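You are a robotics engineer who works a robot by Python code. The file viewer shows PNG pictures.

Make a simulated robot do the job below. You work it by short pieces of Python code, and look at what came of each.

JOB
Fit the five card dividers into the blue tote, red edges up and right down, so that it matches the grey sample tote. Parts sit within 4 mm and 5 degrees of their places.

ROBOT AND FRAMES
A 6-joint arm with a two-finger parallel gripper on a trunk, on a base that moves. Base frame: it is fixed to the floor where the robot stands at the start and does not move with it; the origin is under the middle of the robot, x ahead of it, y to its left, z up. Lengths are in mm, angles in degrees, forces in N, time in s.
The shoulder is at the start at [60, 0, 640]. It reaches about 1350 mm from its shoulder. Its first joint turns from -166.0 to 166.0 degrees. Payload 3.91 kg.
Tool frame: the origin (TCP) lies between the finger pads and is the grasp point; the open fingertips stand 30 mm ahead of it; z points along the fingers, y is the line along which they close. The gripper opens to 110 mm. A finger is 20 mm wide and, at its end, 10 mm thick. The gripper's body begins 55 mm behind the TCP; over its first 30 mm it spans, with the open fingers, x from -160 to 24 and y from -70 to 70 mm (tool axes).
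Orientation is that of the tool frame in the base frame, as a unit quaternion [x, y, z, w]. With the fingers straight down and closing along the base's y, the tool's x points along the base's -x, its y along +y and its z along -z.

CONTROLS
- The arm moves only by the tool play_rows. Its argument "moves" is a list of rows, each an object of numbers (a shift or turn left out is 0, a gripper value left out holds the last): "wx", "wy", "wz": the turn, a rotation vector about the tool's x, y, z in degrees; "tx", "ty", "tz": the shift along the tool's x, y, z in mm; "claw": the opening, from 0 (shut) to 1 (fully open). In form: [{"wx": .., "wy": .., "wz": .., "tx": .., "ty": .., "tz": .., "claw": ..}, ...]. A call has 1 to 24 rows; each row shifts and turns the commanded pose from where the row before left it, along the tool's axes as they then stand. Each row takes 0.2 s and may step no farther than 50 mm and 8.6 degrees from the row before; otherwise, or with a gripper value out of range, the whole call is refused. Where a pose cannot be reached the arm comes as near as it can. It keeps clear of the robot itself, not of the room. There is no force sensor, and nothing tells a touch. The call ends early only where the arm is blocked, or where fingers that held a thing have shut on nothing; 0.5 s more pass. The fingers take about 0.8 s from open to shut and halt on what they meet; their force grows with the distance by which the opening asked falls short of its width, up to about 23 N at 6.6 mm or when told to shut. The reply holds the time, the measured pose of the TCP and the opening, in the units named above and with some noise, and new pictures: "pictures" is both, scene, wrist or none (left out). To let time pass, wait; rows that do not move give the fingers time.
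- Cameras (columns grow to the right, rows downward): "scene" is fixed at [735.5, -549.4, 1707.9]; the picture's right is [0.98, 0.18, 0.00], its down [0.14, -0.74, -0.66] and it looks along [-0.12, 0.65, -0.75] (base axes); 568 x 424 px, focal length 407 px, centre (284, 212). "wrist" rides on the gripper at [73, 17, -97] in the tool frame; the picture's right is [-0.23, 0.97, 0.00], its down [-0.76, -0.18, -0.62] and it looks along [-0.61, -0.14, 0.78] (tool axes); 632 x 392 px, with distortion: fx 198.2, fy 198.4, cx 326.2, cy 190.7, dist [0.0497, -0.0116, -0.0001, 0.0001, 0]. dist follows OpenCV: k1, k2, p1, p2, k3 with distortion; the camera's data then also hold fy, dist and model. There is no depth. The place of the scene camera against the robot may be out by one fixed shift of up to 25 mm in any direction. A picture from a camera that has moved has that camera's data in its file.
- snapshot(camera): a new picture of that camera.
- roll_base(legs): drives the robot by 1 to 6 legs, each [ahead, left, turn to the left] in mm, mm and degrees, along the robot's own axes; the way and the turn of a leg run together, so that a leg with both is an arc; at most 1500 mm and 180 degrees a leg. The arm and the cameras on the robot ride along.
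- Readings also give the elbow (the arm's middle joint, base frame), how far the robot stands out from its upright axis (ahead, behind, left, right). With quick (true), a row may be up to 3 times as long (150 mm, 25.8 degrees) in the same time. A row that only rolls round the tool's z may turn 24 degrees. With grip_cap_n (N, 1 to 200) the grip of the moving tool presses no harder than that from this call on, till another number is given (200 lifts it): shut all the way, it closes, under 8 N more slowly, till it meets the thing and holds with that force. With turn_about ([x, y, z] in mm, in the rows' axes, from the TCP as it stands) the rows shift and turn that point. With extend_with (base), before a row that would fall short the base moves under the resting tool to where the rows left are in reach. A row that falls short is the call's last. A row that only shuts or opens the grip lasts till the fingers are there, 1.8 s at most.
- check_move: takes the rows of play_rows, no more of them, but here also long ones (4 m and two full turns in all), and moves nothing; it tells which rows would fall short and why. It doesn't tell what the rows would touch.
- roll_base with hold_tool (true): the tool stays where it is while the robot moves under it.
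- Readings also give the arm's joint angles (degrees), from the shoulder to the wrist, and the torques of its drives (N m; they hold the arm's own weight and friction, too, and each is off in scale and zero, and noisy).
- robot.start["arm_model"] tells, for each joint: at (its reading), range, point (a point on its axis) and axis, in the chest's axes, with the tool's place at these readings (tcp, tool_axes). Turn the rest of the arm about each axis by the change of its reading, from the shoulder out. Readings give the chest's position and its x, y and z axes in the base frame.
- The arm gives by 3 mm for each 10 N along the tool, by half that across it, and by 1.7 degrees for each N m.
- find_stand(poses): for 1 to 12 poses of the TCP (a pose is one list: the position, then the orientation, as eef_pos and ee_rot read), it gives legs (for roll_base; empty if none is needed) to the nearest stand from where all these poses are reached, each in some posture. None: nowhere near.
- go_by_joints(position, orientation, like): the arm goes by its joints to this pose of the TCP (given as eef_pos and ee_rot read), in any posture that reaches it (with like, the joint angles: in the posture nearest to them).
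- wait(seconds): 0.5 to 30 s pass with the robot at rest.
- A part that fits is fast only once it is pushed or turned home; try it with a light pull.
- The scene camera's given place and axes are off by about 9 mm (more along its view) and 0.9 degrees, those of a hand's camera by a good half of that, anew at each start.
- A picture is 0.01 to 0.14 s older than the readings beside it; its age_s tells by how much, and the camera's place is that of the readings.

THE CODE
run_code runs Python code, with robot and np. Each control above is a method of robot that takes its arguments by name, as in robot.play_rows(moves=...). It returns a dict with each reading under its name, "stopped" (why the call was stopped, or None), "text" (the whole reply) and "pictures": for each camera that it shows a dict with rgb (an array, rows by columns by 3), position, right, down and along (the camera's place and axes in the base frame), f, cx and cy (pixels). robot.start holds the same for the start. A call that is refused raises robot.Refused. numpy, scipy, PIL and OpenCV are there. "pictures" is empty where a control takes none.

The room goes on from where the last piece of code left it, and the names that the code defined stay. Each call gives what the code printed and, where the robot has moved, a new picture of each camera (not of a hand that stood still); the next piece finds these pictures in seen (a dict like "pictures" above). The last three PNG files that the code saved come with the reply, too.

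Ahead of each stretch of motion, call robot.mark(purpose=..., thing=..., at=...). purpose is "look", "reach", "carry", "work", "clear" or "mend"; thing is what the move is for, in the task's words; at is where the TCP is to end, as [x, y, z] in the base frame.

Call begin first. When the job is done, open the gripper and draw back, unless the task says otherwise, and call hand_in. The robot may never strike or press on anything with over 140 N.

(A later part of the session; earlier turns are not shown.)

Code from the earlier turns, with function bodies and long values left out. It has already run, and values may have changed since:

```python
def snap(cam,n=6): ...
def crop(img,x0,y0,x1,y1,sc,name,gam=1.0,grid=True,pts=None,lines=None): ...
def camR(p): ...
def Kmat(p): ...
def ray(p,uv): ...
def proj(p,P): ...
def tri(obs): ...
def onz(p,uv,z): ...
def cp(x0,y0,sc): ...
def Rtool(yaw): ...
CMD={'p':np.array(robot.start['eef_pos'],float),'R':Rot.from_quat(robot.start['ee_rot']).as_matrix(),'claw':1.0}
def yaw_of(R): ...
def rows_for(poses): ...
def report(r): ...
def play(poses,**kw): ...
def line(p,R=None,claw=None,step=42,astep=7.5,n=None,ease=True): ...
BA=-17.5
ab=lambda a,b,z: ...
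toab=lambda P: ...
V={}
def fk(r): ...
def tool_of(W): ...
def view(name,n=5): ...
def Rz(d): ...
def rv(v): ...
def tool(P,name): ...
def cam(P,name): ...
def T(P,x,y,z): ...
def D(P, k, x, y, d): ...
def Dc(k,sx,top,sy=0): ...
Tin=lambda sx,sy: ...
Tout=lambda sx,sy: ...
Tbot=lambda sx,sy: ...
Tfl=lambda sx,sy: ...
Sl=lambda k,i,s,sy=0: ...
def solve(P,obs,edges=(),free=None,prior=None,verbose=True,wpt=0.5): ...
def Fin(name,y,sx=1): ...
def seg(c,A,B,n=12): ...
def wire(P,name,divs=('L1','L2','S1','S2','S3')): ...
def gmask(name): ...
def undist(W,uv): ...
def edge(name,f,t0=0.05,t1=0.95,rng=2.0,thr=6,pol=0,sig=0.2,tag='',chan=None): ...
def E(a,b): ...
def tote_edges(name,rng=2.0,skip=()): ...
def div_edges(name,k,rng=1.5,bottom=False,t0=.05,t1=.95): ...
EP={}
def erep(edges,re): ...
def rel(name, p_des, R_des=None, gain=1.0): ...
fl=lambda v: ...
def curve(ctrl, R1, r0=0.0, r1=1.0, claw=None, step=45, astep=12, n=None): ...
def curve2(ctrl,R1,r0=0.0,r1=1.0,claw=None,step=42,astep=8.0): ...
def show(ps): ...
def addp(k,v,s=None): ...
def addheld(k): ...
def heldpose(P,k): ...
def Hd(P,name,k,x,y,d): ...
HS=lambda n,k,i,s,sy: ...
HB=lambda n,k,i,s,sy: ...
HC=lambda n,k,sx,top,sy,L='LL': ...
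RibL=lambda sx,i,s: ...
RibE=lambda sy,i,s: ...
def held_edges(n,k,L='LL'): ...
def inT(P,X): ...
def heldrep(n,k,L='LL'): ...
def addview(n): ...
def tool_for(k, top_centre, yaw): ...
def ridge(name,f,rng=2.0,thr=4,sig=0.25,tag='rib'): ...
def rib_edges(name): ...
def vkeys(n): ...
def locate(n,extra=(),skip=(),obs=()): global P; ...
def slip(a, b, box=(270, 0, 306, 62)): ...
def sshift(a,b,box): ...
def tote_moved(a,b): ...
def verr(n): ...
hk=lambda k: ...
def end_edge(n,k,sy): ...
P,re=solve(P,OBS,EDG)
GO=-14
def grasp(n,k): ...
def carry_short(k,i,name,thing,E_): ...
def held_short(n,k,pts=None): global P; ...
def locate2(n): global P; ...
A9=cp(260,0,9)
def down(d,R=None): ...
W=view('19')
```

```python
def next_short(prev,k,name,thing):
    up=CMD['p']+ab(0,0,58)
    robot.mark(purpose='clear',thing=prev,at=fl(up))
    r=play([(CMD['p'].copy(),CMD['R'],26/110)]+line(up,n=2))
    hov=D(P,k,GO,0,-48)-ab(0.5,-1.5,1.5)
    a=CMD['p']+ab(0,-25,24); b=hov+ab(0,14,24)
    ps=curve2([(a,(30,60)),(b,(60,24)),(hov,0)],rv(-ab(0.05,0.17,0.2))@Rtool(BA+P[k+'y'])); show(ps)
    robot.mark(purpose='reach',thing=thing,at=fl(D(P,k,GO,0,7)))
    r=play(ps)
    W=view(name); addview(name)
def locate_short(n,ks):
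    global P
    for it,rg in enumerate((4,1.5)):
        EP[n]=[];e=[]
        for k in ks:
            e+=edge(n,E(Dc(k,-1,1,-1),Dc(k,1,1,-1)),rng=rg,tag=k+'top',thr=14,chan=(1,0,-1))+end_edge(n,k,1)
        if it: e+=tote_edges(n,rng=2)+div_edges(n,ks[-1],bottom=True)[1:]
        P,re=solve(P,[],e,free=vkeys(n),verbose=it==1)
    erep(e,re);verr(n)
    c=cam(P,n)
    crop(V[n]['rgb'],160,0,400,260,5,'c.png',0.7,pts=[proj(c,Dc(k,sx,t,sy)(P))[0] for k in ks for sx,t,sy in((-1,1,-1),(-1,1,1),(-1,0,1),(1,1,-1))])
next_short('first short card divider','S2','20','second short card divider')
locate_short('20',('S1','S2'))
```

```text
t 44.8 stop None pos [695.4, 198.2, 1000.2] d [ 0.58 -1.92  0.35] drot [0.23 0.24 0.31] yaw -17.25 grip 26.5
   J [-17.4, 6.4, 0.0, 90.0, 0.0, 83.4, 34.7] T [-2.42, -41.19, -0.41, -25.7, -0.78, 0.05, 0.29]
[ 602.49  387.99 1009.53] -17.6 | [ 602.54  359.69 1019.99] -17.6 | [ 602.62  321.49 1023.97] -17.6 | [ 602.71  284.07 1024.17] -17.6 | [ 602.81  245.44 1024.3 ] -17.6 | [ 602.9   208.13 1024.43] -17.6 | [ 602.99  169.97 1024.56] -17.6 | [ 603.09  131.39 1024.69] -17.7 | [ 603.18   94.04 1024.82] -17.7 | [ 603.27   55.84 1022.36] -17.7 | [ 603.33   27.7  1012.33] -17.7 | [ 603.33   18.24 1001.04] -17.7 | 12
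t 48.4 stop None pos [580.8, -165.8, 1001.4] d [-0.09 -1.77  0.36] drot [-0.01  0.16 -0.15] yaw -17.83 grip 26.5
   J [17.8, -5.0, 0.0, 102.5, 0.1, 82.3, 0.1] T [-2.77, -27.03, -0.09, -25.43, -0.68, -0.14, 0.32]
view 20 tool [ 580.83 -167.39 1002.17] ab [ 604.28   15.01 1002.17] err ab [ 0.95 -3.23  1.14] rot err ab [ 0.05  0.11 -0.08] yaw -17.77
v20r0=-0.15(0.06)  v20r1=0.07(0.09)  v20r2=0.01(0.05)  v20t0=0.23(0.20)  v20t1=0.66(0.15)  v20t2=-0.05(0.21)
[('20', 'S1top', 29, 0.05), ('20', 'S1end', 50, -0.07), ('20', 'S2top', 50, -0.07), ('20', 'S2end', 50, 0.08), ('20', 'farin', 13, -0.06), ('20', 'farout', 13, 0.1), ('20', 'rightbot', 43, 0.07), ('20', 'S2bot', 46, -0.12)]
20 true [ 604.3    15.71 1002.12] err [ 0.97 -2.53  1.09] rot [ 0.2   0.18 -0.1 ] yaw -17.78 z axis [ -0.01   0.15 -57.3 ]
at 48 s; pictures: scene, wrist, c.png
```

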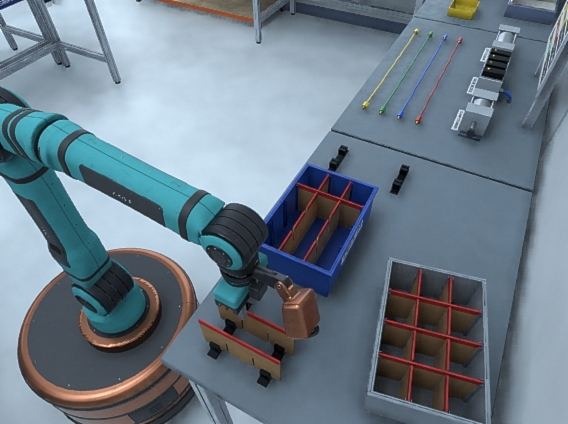

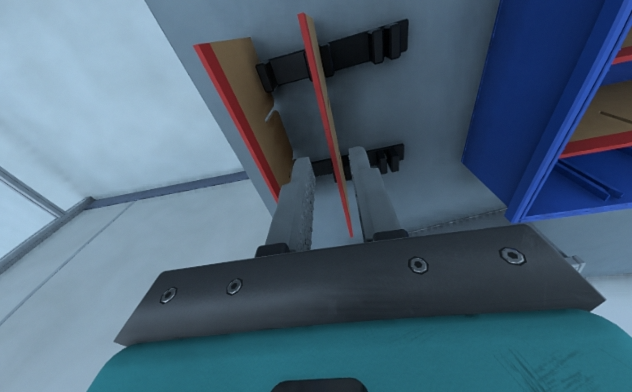

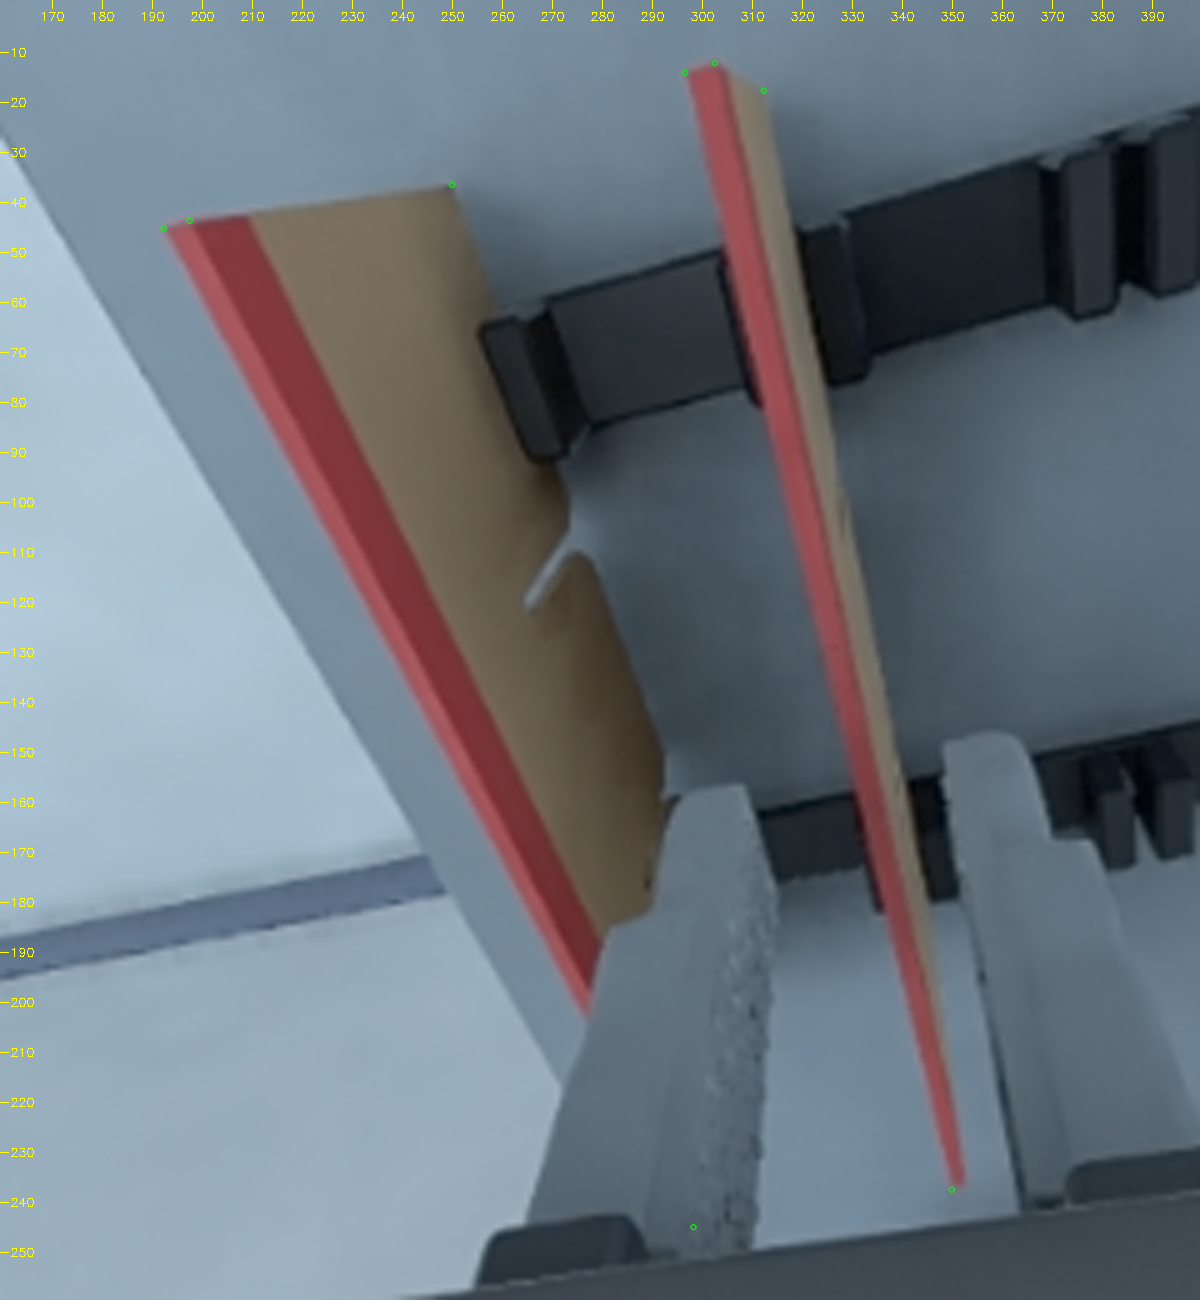

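```python
r=grasp('20','S2')
W=view('21'); addview('21')
assert 1.2<r['grip_width']<4.5 and r['stopped'] is None
carry_short('h4',0,'22','second short card divider',np.array([-0.1,-1.9,1.5]))
e=locate2('22')
```

```text
20 true [ 604.3    15.71 1002.12] err [ 0.97 -2.53  1.09] rot [ 0.2   0.18 -0.1 ] yaw -17.78 z axis [ -0.01   0.15 -57.3 ]
[ -0.18   0.72 -54.69]
t 49.9 stop None pos [579.0, -164.2, 945.8] d [-1.93 -0.91 -0.54] drot [0.31 0.33 0.21] yaw -17.25 grip 2.2
   J [17.6, -4.4, 0.0, 107.8, 0.1, 76.7, -0.3] T [-2.66, -27.41, -0.23, -25.62, -0.78, -0.03, 0.34]
view 21 tool [ 580.96 -165.6   947.22] ab [603.87  16.76 947.22] err ab [ 0.72 -2.19  0.88] rot err ab [0.2  0.37 0.16] yaw -17.30
[603.15  18.96 963.12] -17.5 | [603.15  18.96 996.35] -17.5 | [ 603.15   22.59 1038.2 ] -17.5 | [ 603.18   44.96 1071.53] -17.5 | [ 603.22   85.13 1082.93] -17.5 | [ 603.26  126.98 1083.  ] -17.5 | [ 603.3   167.86 1083.  ] -17.5 | [ 603.34  210.16 1083.  ] -17.5 | [ 603.38  251.09 1083.  ] -17.5 | [ 603.42  293.08 1082.09] -17.6 | [ 603.46  323.75 1071.55] -17.6 | [ 603.46  328.02 1056.35] -17.6 | 12
t 53.2 stop None pos [672.9, 132.4, 1059.1] d [-1.27  1.03  2.75] drot [0.13 0.37 0.31] yaw -17.25 grip 2.2
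   J [-12.2, 2.8, 0.0, 88.2, 0.1, 88.9, 29.5] T [-2.32, -36.51, -0.28, -25.14, -0.94, -0.1, 0.29]
view 22 tool [ 673.81  131.76 1059.81] ab [ 603.01  328.28 1059.81] err ab [-0.45  0.26  3.46] rot err ab [0.12 0.3  0.19] yaw -17.38
v22r0=-0.02(0.06)  v22r1=-0.00(0.07)  v22r2=-0.03(0.03)  v22t0=-0.86(0.16)  v22t1=-0.20(0.19)  v22t2=-1.21(0.08)
[('22', 'farin', 28, -0.08), ('22', 'farout', 24, -0.13), ('22', 'rightin', 50, 0.17), ('22', 'rightout', 23, -0.07), ('22', 'leftin', 45, -0.16), ('22', 'leftout', 43, 0.1), ('22', 'nearin', 14, 0.07)]
22 true [ 602.24  327.83 1058.6 ] err [-1.21 -0.19  2.24] rot [0.14 0.3  0.22] yaw -17.35 z axis [ -0.13   0.09 -57.3 ]
at 53 s; pictures: scene, wrist, a.png, b.png
```

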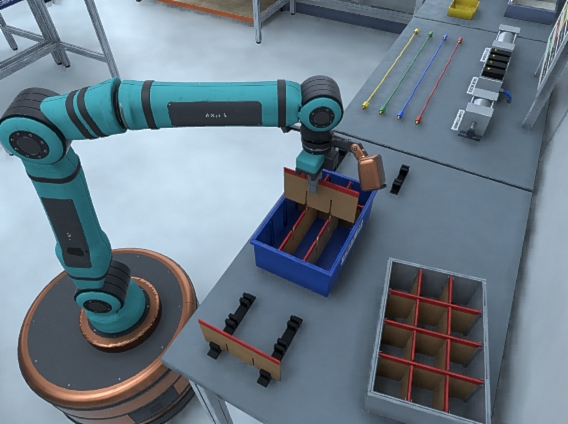

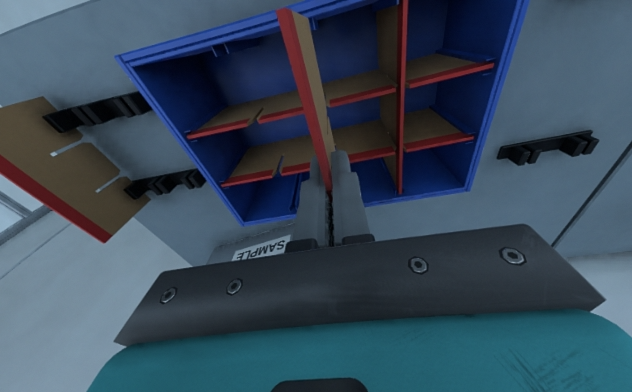

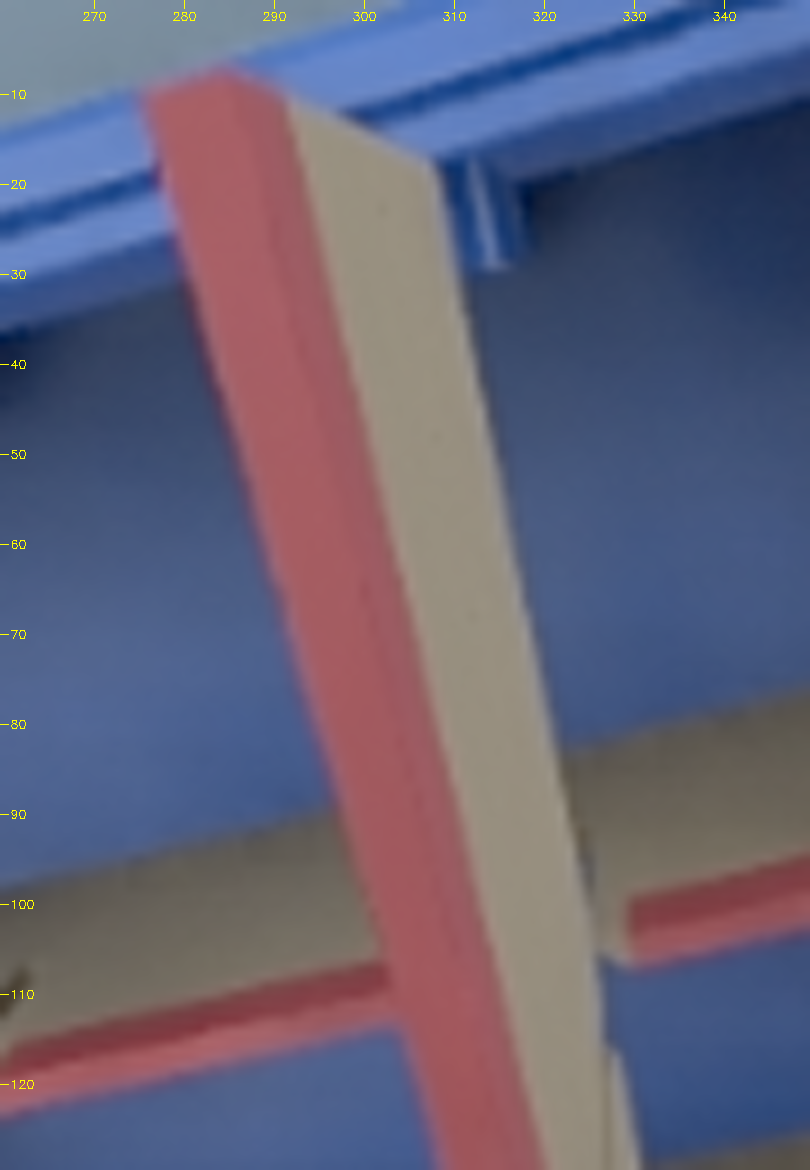

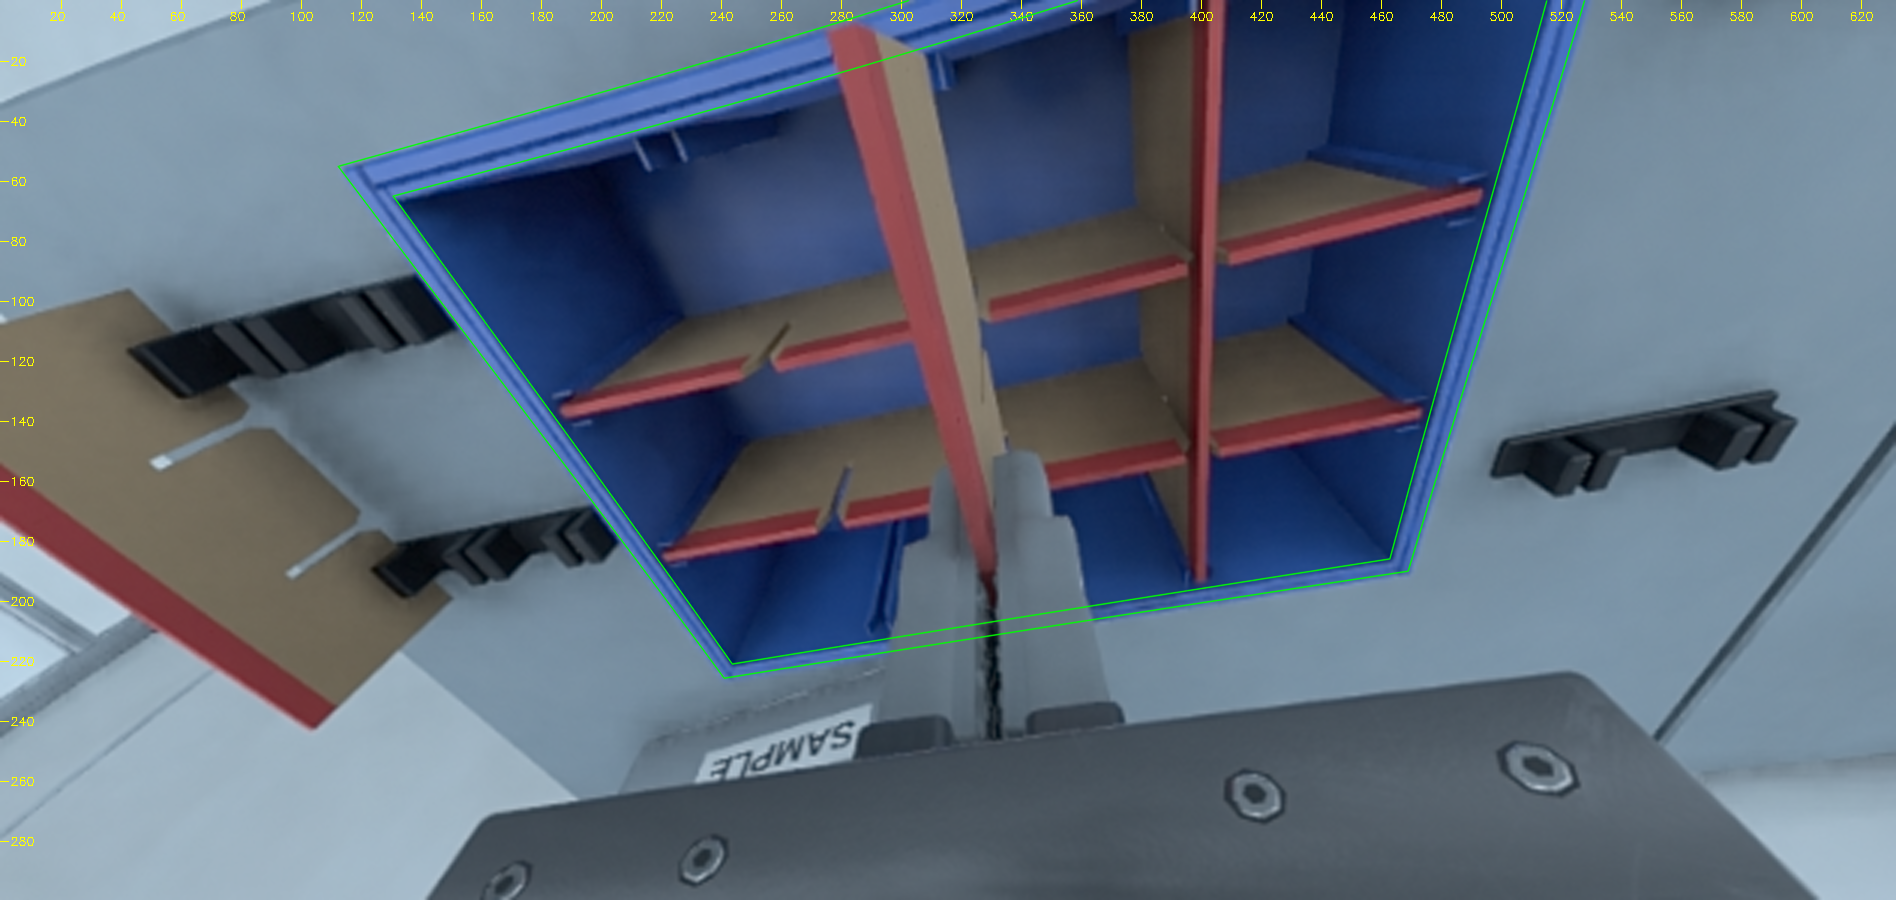

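```python
held_short('22','h4',[A9(138,90),A9(224,66),A9(434,158)]);heldrep('22','h4','LS')
```

```text
h4x=-14.17(0.10)  h4y=-0.11(0.16)  h4z=-7.91(0.81)  h4r0=0.04(0.08)  h4r1=-0.17(0.10)  h4r2=-0.01(0.10)
rms 0.23092878665813055 []
[('22', 'htop', 41, 0.02), ('22', 'hbot', 46, 0.01), ('22', 'hend', 50, 0.03)]
end -1 bottom [-94.2    1.53 967.16] top [ -94.26    1.44 1066.41]
end 1 bottom [ 92.87   1.88 967.28] top [  92.81    1.79 1066.54]
at 53 s; pictures: none, as the robot has not moved
```

```python
def enter(d):
    p0=CMD['p'].copy();pc=p0+d;ps=[]
    for f,g in zip([.2,.4,.6,.8,1.],[.8,1,1,1,1]):
        q=p0+g*(pc-p0);q[2]=p0[2]+f*(pc[2]-p0[2]);ps.append((q,CMD['R'],None))
    return play(ps)
r=enter(ab(0.2,-0.9,-30))
W=view('23'); addview('23'); 
held_short('23','h4');e=locate2('23');heldrep('23','h4','LS')
```

```text
t 54.7 stop None pos [672.3, 129.6, 1027.1] d [-1.79 -0.86  0.75] drot [0.25 0.36 0.2 ] yaw -17.36 grip 2.2
   J [-11.9, 2.7, 0.0, 91.6, 0.2, 85.6, 29.2] T [-2.82, -35.98, -0.25, -25.73, -1.0, 0.1, 0.31]
view 23 tool [ 672.06  128.77 1028.5 ] ab [ 602.23  324.9  1028.5 ] err ab [-1.43 -2.22  2.15] rot err ab [0.16 0.38 0.11] yaw -17.45
h4x=-14.28(0.14)  h4y=-0.07(0.16)  h4z=-7.88(0.84)  h4r0=-0.01(0.08)  h4r1=0.09(0.14)  h4r2=0.02(0.11)
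[('23', 'htop', 42, 0.02), ('23', 'hbot', 45, 0.0), ('23', 'hend', 44, -0.0)]
v23r0=-0.14(0.04)  v23r1=0.03(0.06)  v23r2=-0.08(0.03)  v23t0=1.25(0.14)  v23t1=-0.30(0.14)  v23t2=-0.49(0.07)
[('23', 'farin', 28, -0.1), ('23', 'farout', 25, -0.08), ('23', 'rightin', 50, 0.18), ('23', 'rightout', 25, -0.13), ('23', 'leftin', 44, -0.2), ('23', 'leftout', 41, 0.18)]
23 true [ 603.51  325.   1028.02] err [-0.15 -2.12  1.66] rot [0.3  0.4  0.19] yaw -17.37 z axis [ -0.23   0.25 -57.3 ]
end -1 bottom [-93.43  -0.86 937.11] top [ -92.87   -1.3  1036.36]
end 1 bottom [ 93.64  -0.69 936.07] top [  94.19   -1.13 1035.32]
at 55 s; pictures: scene, wrist
```

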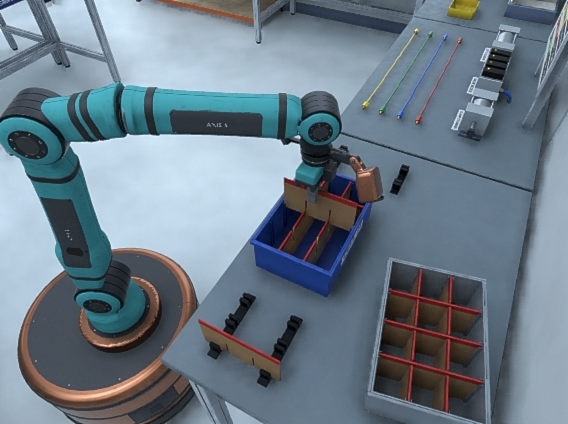

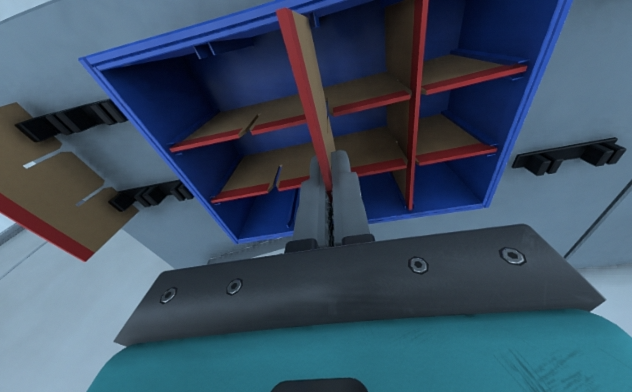

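```python
r=down(ab(-0.1,0.8,-84.5))
W=view('24'); addview('24'); 
e=locate2('24');heldrep('24','h4','LS')
crop(W['rgb'],0,0,632,300,3,'b.png',0.7,lines=wire(P,'24',()))
```

```text
t 56.7 stop None pos [673.4, 131.7, 945.5] d [-0.83  0.45  3.65] drot [0.13 0.37 0.31] yaw -17.25 grip 2.2
   J [-12.1, 3.4, 0.0, 99.5, 0.0, 77.1, 29.4] T [-2.53, -35.21, -0.23, -22.99, -0.62, -0.29, 0.28]
view 24 tool [672.51 128.69 945.37] ab [602.69 324.96 945.37] err ab [-0.87 -2.96  3.52] rot err ab [-0.02  0.29  0.25] yaw -17.32
v24r0=0.05(0.09)  v24r1=0.16(0.12)  v24r2=0.01(0.09)  v24t0=0.17(0.25)  v24t1=0.11(0.43)  v24t2=0.21(0.07)
[('24', 'rightout', 11, -0.0), ('24', 'leftin', 15, 0.1), ('24', 'leftout', 13, -0.12)]
24 true [602.82 325.12 945.58] err [-0.74 -2.8   3.73] rot [-0.06  0.45  0.24] yaw -17.32 z axis [ -0.28  -0.12 -57.3 ]
end -1 bottom [-94.19  -1.38 854.74] top [-93.56  -1.19 953.99]
end 1 bottom [ 92.87  -1.04 853.55] top [ 93.5   -0.85 952.8 ]
at 57 s; pictures: scene, wrist, b.png
```

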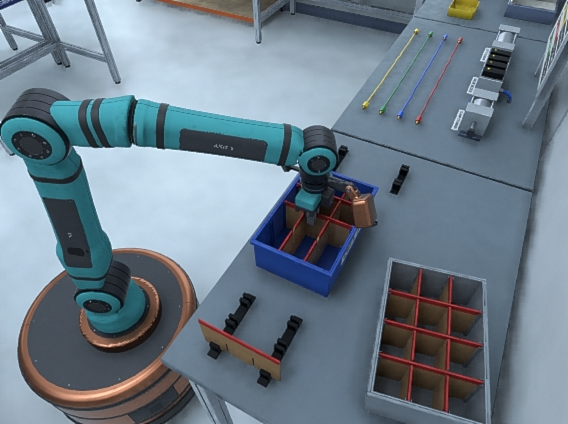

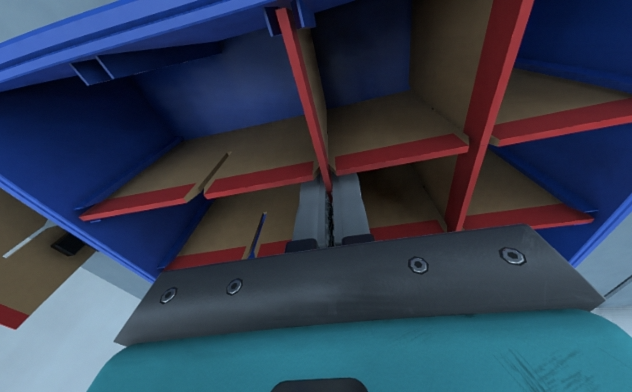

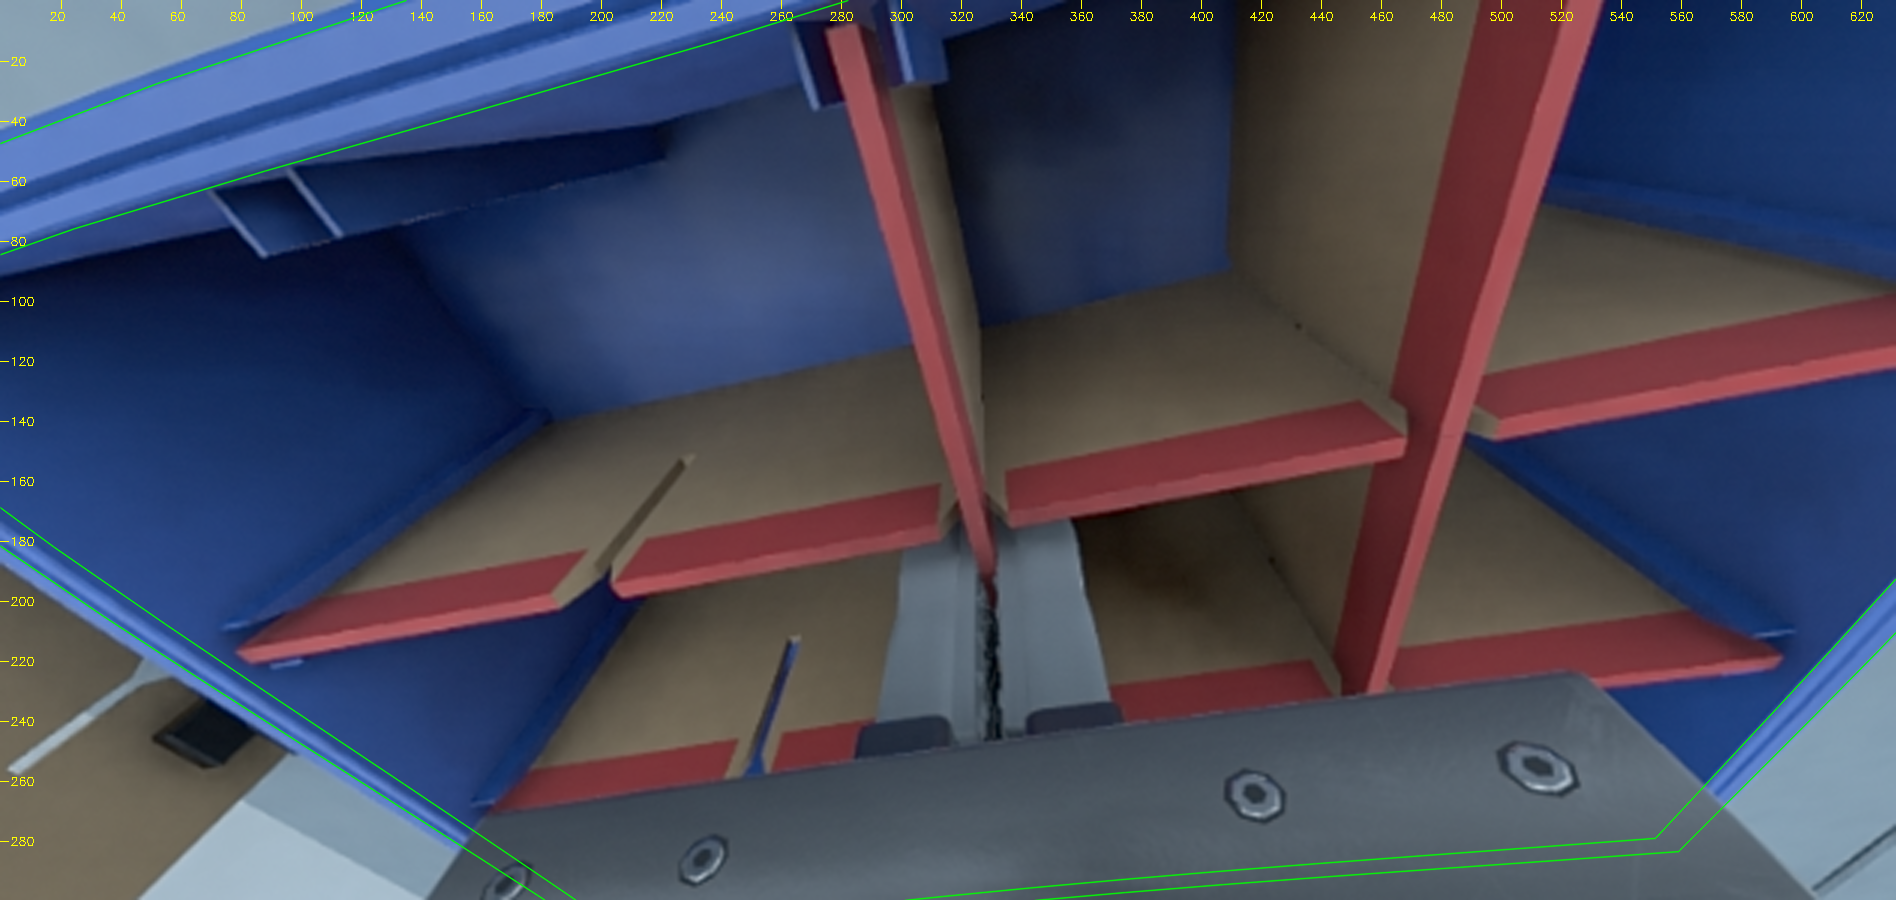

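```python
next_short('second short card divider','S1','25','third short card divider')
locate_short('25',('S1',))
```

```text
t 58.1 stop None pos [672.2, 128.9, 1001.1] d [-2.03 -2.35  1.25] drot [0.13 0.37 0.31] yaw -17.25 grip 26.3
   J [-11.9, 2.7, 0.0, 94.4, 0.0, 82.9, 29.3] T [-3.13, -36.79, -0.15, -26.06, -0.82, 0.01, 0.33]
[ 603.56  315.11 1010.12] -17.6 | [ 603.55  284.54 1020.65] -17.6 | [ 603.54  243.52 1024.06] -17.6 | [ 603.52  203.18 1024.21] -17.6 | [ 603.51  162.65 1024.36] -17.6 | [ 603.49  121.31 1024.5 ] -17.6 | [ 603.47   80.81 1024.65] -17.6 | [ 603.46   40.55 1024.79] -17.6 | [ 603.44   -0.45 1022.87] -17.6 | [ 603.43  -30.95 1013.  ] -17.7 | [ 603.43  -41.36 1001.04] -17.7 | 11
t 61.6 stop None pos [563.5, -220.2, 1000.7] d [ 0.43  0.7  -0.34] drot [ 0.23  0.24 -0.17] yaw -17.83 grip 26.3
   J [23.7, -4.7, 0.0, 102.2, 0.0, 82.3, -5.8] T [-2.9, -26.79, -0.25, -25.32, -0.87, -0.11, 0.34]
view 25 tool [ 564.29 -222.18 1001.67] ab [ 604.98  -42.21 1001.67] err ab [ 1.55 -0.85  0.64] rot err ab [ 0.15  0.25 -0.2 ] yaw -17.86
v25r0=0.00(0.09)  v25r1=-0.01(0.11)  v25r2=-0.05(0.08)  v25t0=-0.51(0.22)  v25t1=1.13(0.17)  v25t2=-0.16(0.46)
[('25', 'S1top', 50, 0.0), ('25', 'S1end', 50, -0.0), ('25', 'rightbot', 36, -0.0), ('25', 'S1bot', 48, 0.01)]
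25 true [ 604.16  -41.29 1001.51] err [0.73 0.07 0.48] rot [ 0.15  0.24 -0.15] yaw -17.81 z axis [ -0.07   0.1  -57.3 ]
at 62 s; pictures: scene, wrist, c.png
```

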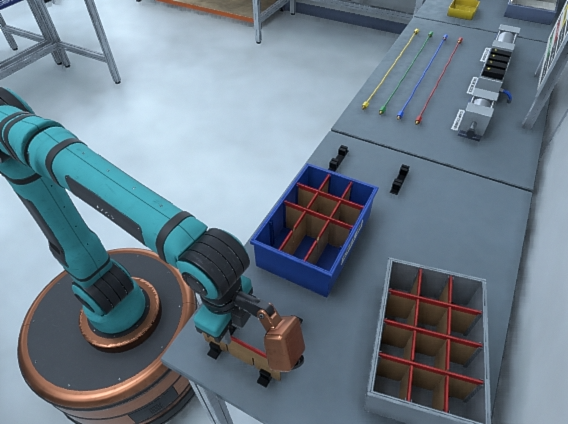

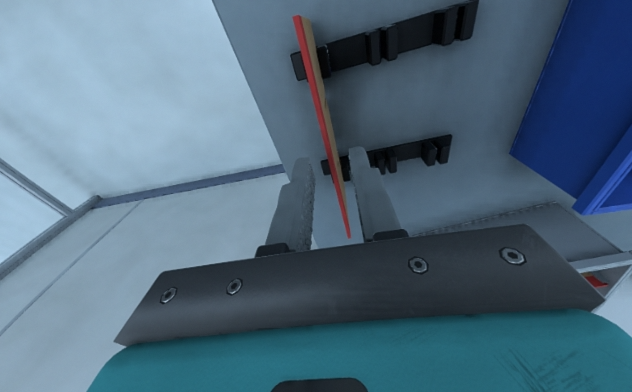

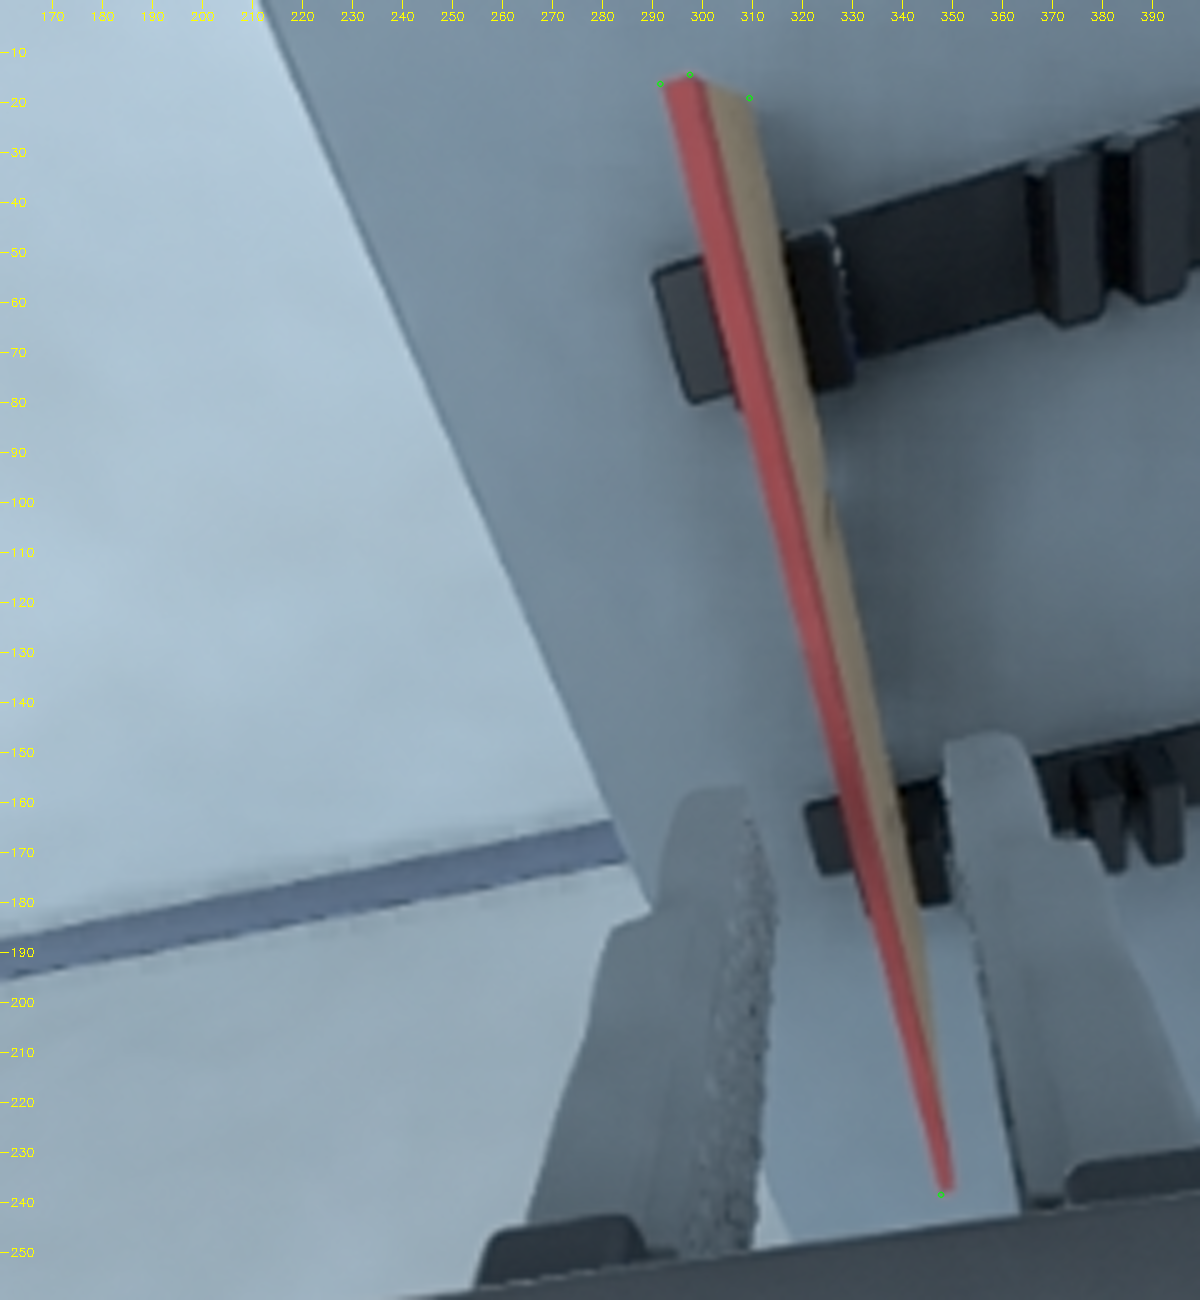

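```python
r=grasp('25','S1')
W=view('26'); addview('26')
assert 1.2<r['grip_width']<4.5 and r['stopped'] is None
carry_short('h5',-1,'27','third short card divider',np.array([-0.3,-1.9,1.6]))
e=locate2('27')
for s in('x','y','z','r0','r1','r2'): P['h5'+s]=P['h4'+s]
held_short('27','h5');held_short('27','h5');heldrep('27','h5','LS')
```

```text
25 true [ 604.16  -41.29 1001.51] err [0.73 0.07 0.48] rot [ 0.15  0.24 -0.15] yaw -17.81 z axis [ -0.07   0.1  -57.3 ]
[ -0.06  -0.64 -54.39]
t 63.8 stop None pos [562.4, -221.5, 947.3] d [-0.41 -0.01  0.65] drot [0.4  0.35 0.04] yaw -17.36 grip 2.3
   J [23.8, -4.1, 0.0, 107.3, 0.1, 76.9, -6.5] T [-2.28, -27.01, -0.13, -25.31, -0.82, -0.03, 0.28]
view 26 tool [ 563.12 -223.8   947.13] ab [604.36 -44.11 947.13] err ab [ 0.99 -2.11  0.49] rot err ab [0.15 0.39 0.05] yaw -17.36
[603.37 -42.   963.  ] -17.4 | [603.37 -42.   995.38] -17.4 | [ 603.37  -38.89 1036.23] -17.4 | [ 603.4   -18.49 1069.72] -17.5 | [ 603.44   20.02 1082.72] -17.5 | [ 603.49   60.8  1083.  ] -17.5 | [ 603.54  100.64 1083.  ] -17.5 | [ 603.59  141.86 1083.  ] -17.5 | [ 603.64  181.75 1083.  ] -17.5 | [ 603.69  222.66 1081.94] -17.5 | [ 603.73  252.32 1071.16] -17.6 | [ 603.73  256.25 1056.25] -17.6 | 12
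t 67.5 stop None pos [653.2, 63.1, 1057.5] d [0.36 0.26 1.25] drot [0.   0.28 0.18] yaw -17.38 grip 2.3
   J [-6.0, -0.2, 0.0, 91.8, 0.0, 88.4, 23.4] T [-2.33, -32.48, -0.19, -25.37, -0.8, -0.12, 0.3]
view 27 tool [ 652.63   60.49 1057.62] ab [ 604.23  253.94 1057.62] err ab [ 0.5  -2.31  1.36] rot err ab [0.07 0.31 0.11] yaw -17.45
v27r0=-0.01(0.07)  v27r1=-0.08(0.07)  v27r2=-0.04(0.04)  v27t0=0.04(0.22)  v27t1=1.07(0.25)  v27t2=-1.14(0.20)
[('27', 'farin', 32, -0.12), ('27', 'farout', 29, -0.19), ('27', 'rightin', 42, 0.04), ('27', 'rightout', 15, 0.09), ('27', 'leftin', 40, -0.06), ('27', 'leftout', 34, 0.05)]
27 true [ 603.94  254.97 1056.48] err [ 0.21 -1.28  0.23] rot [0.08 0.23 0.15] yaw -17.41 z axis [ -0.06   0.03 -57.3 ]
h5x=-12.96(0.44)  h5y=-0.06(0.16)  h5z=-7.82(0.84)  h5r0=0.05(0.08)  h5r1=-0.00(0.30)  h5r2=0.00(0.12)
[('27', 'htop', 41, 0.01), ('27', 'hbot', 46, 0.01), ('27', 'hend', 20, 0.0)]
h5x=-12.70(0.21)  h5y=-0.06(0.16)  h5z=-7.90(0.84)  h5r0=0.05(0.08)  h5r1=-0.17(0.19)  h5r2=-0.02(0.11)
[('27', 'htop', 42, 0.01), ('27', 'hbot', 45, 0.0), ('27', 'hend', 43, 0.0)]
end -1 bottom [-93.92 -71.32 964.93] top [ -94.11  -71.29 1064.18]
end 1 bottom [ 93.15 -71.16 965.29] top [  92.96  -71.13 1064.55]
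at 67 s; pictures: scene, wrist, a.png, b.png
```

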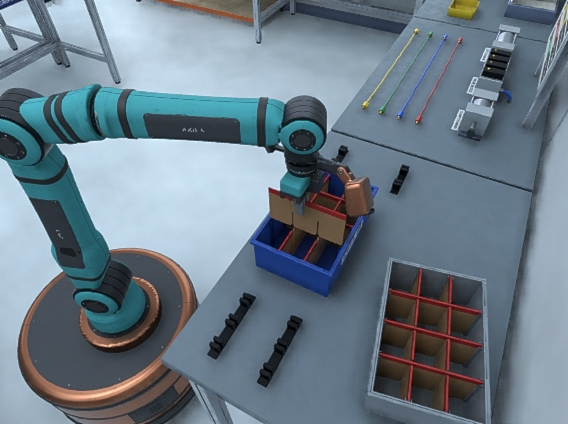

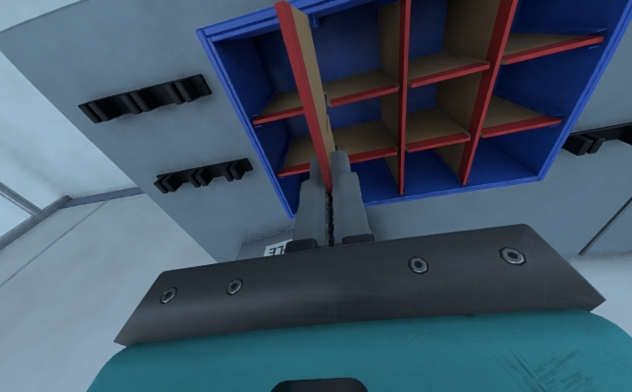

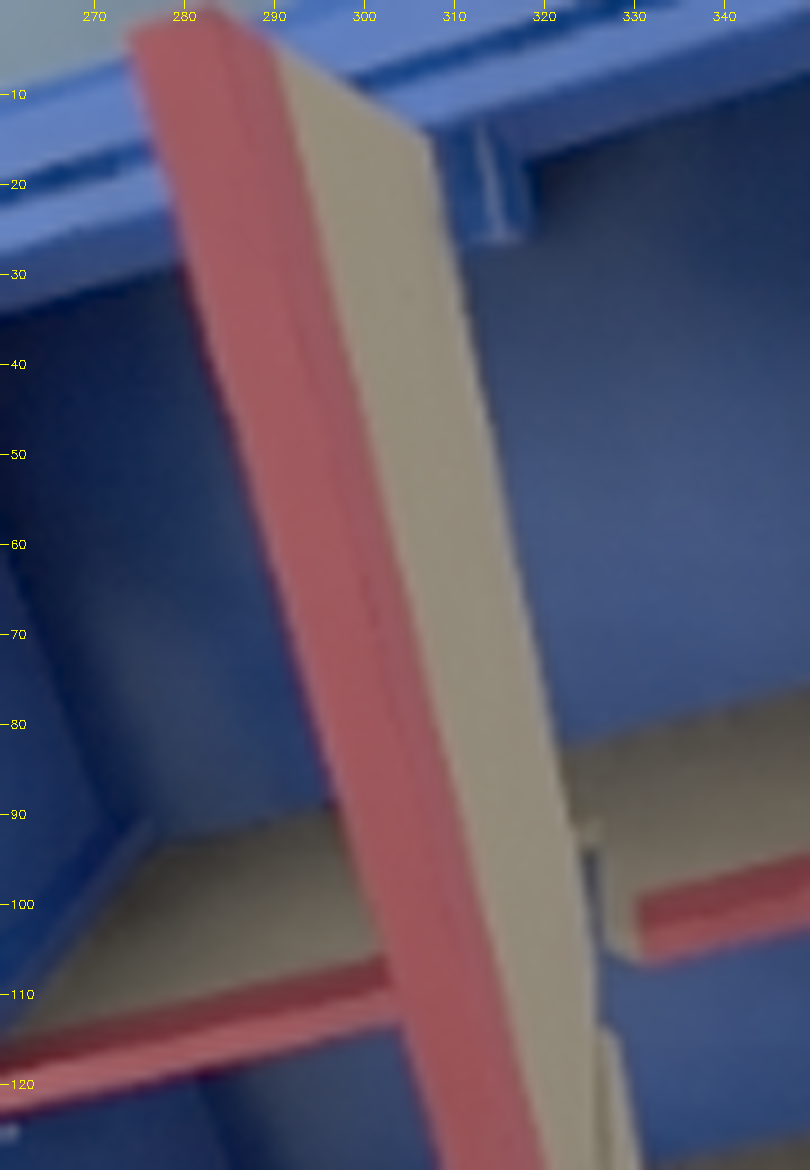

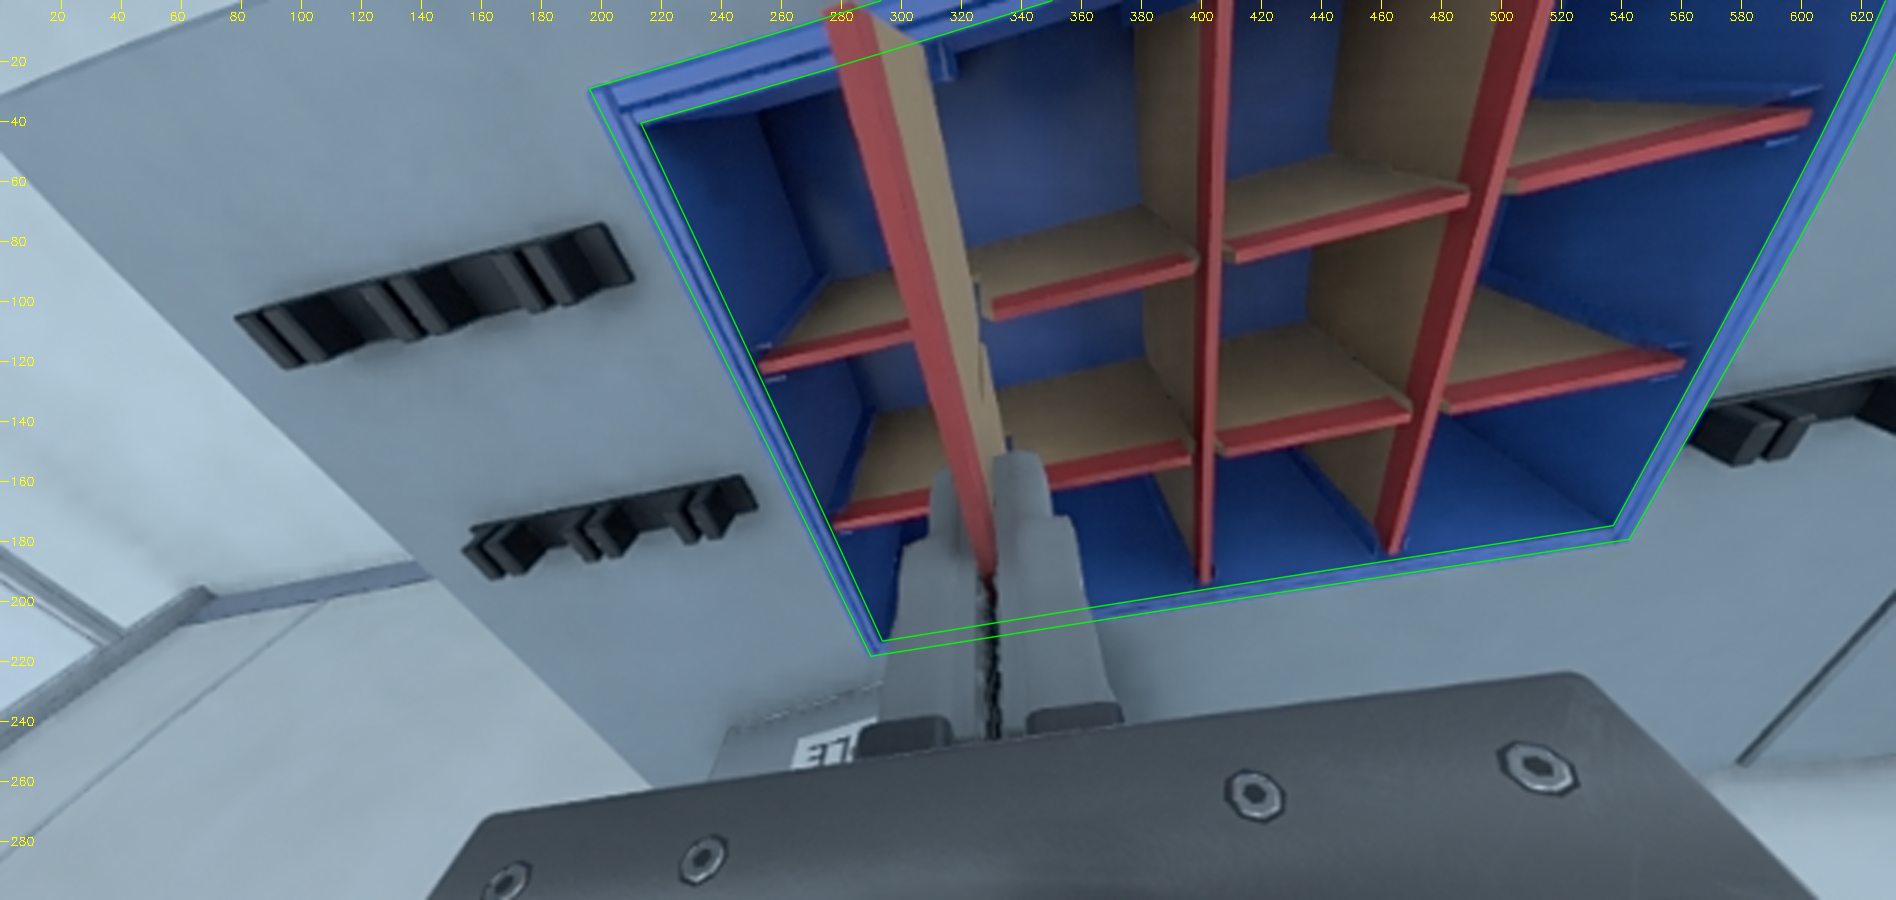

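```python
r=enter(ab(0.3,0,-29))
W=view('28'); addview('28'); 
held_short('28','h5');e=locate2('28');heldrep('28','h5','LS')
```

```text
t 69.0 stop None pos [654.4, 62.4, 1027.4] d [ 1.27 -0.35  0.15] drot [0.02 0.39 0.18] yaw -17.38 grip 2.3
   J [-6.0, -0.1, 0.0, 94.8, -0.1, 85.4, 23.4] T [-2.89, -33.68, -0.26, -25.49, -0.76, -0.17, 0.29]
view 28 tool [ 654.26   60.94 1027.8 ] ab [ 605.65  254.86 1027.8 ] err ab [ 1.62 -1.39  0.55] rot err ab [-0.09  0.36  0.1 ] yaw -17.46
h5x=-12.79(0.21)  h5y=-0.05(0.16)  h5z=-7.76(0.83)  h5r0=0.07(0.08)  h5r1=0.03(0.19)  h5r2=0.00(0.11)
[('28', 'htop', 43, 0.01), ('28', 'hbot', 42, 0.01), ('28', 'hend', 40, -0.0)]
v28r0=-0.04(0.06)  v28r1=-0.02(0.08)  v28r2=0.00(0.04)  v28t0=-0.02(0.17)  v28t1=0.69(0.19)  v28t2=-0.46(0.17)
[('28', 'farin', 32, -0.05), ('28', 'farout', 31, -0.06), ('28', 'rightin', 47, 0.08), ('28', 'rightout', 32, -0.02), ('28', 'leftin', 25, -0.01), ('28', 'leftout', 21, -0.0)]
28 true [ 605.43  255.52 1027.34] err [ 1.39 -0.73  0.09] rot [-0.05  0.34  0.1 ] yaw -17.46 z axis [ -0.17  -0.11 -57.3 ]
end -1 bottom [-92.87 -70.91 936.14] top [ -92.52  -70.61 1035.4 ]
end 1 bottom [ 94.2  -70.99 935.48] top [  94.55  -70.69 1034.73]
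at 69 s; pictures: scene, wrist
```

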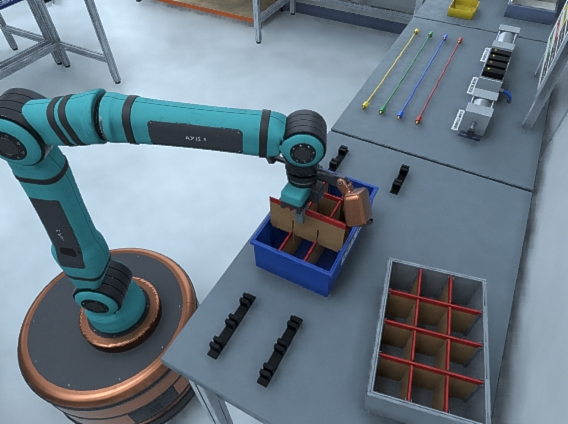

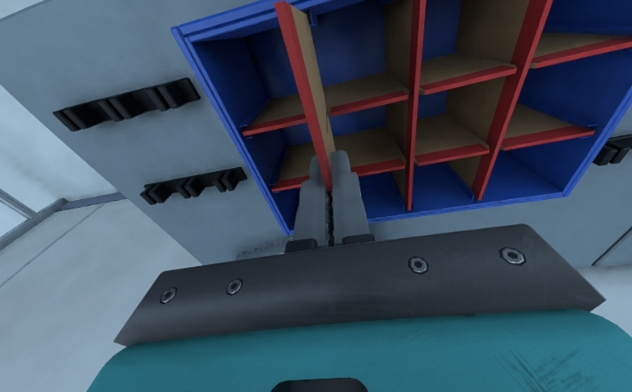

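```python
r=down(ab(-0.4,-0.3,941.9-CMD['p'][2]))
W=view('29'); addview('29'); 
e=locate2('29');heldrep('29','h5','LS')
crop(W['rgb'],0,0,632,300,3,'b.png',0.7,lines=wire(P,'29',()))
```

```text
t 70.8 stop None pos [651.0, 64.5, 944.7] d [-1.66  1.91  2.8 ] drot [0.04 0.5  0.07] yaw -17.49 grip 2.3
   J [-6.1, 0.3, 0.0, 102.9, 0.0, 76.8, 23.4] T [-2.4, -31.19, -0.09, -21.51, -1.13, -0.73, 0.37]
view 29 tool [652.08  61.15 945.24] ab [603.51 254.41 945.24] err ab [-0.12 -1.54  3.34] rot err ab [-0.03  0.39  0.17] yaw -17.39
v29r0=0.02(0.14)  v29r1=0.10(0.10)  v29r2=-0.10(0.12)  v29t0=0.19(0.19)  v29t1=0.77(0.23)  v29t2=0.30(0.25)
[('29', 'rightin', 24, 0.21), ('29', 'rightout', 28, -0.16)]
29 true [603.46 255.19 945.54] err [-0.17 -0.75  3.64] rot [-0.05  0.49  0.27] yaw -17.29 z axis [ -0.32  -0.1  -57.3 ]
end -1 bottom [-95.08 -71.47 854.56] top [-94.46 -71.18 953.81]
end 1 bottom [ 91.99 -70.97 853.4 ] top [ 92.6  -70.68 952.65]
at 71 s; pictures: scene, wrist, b.png
```

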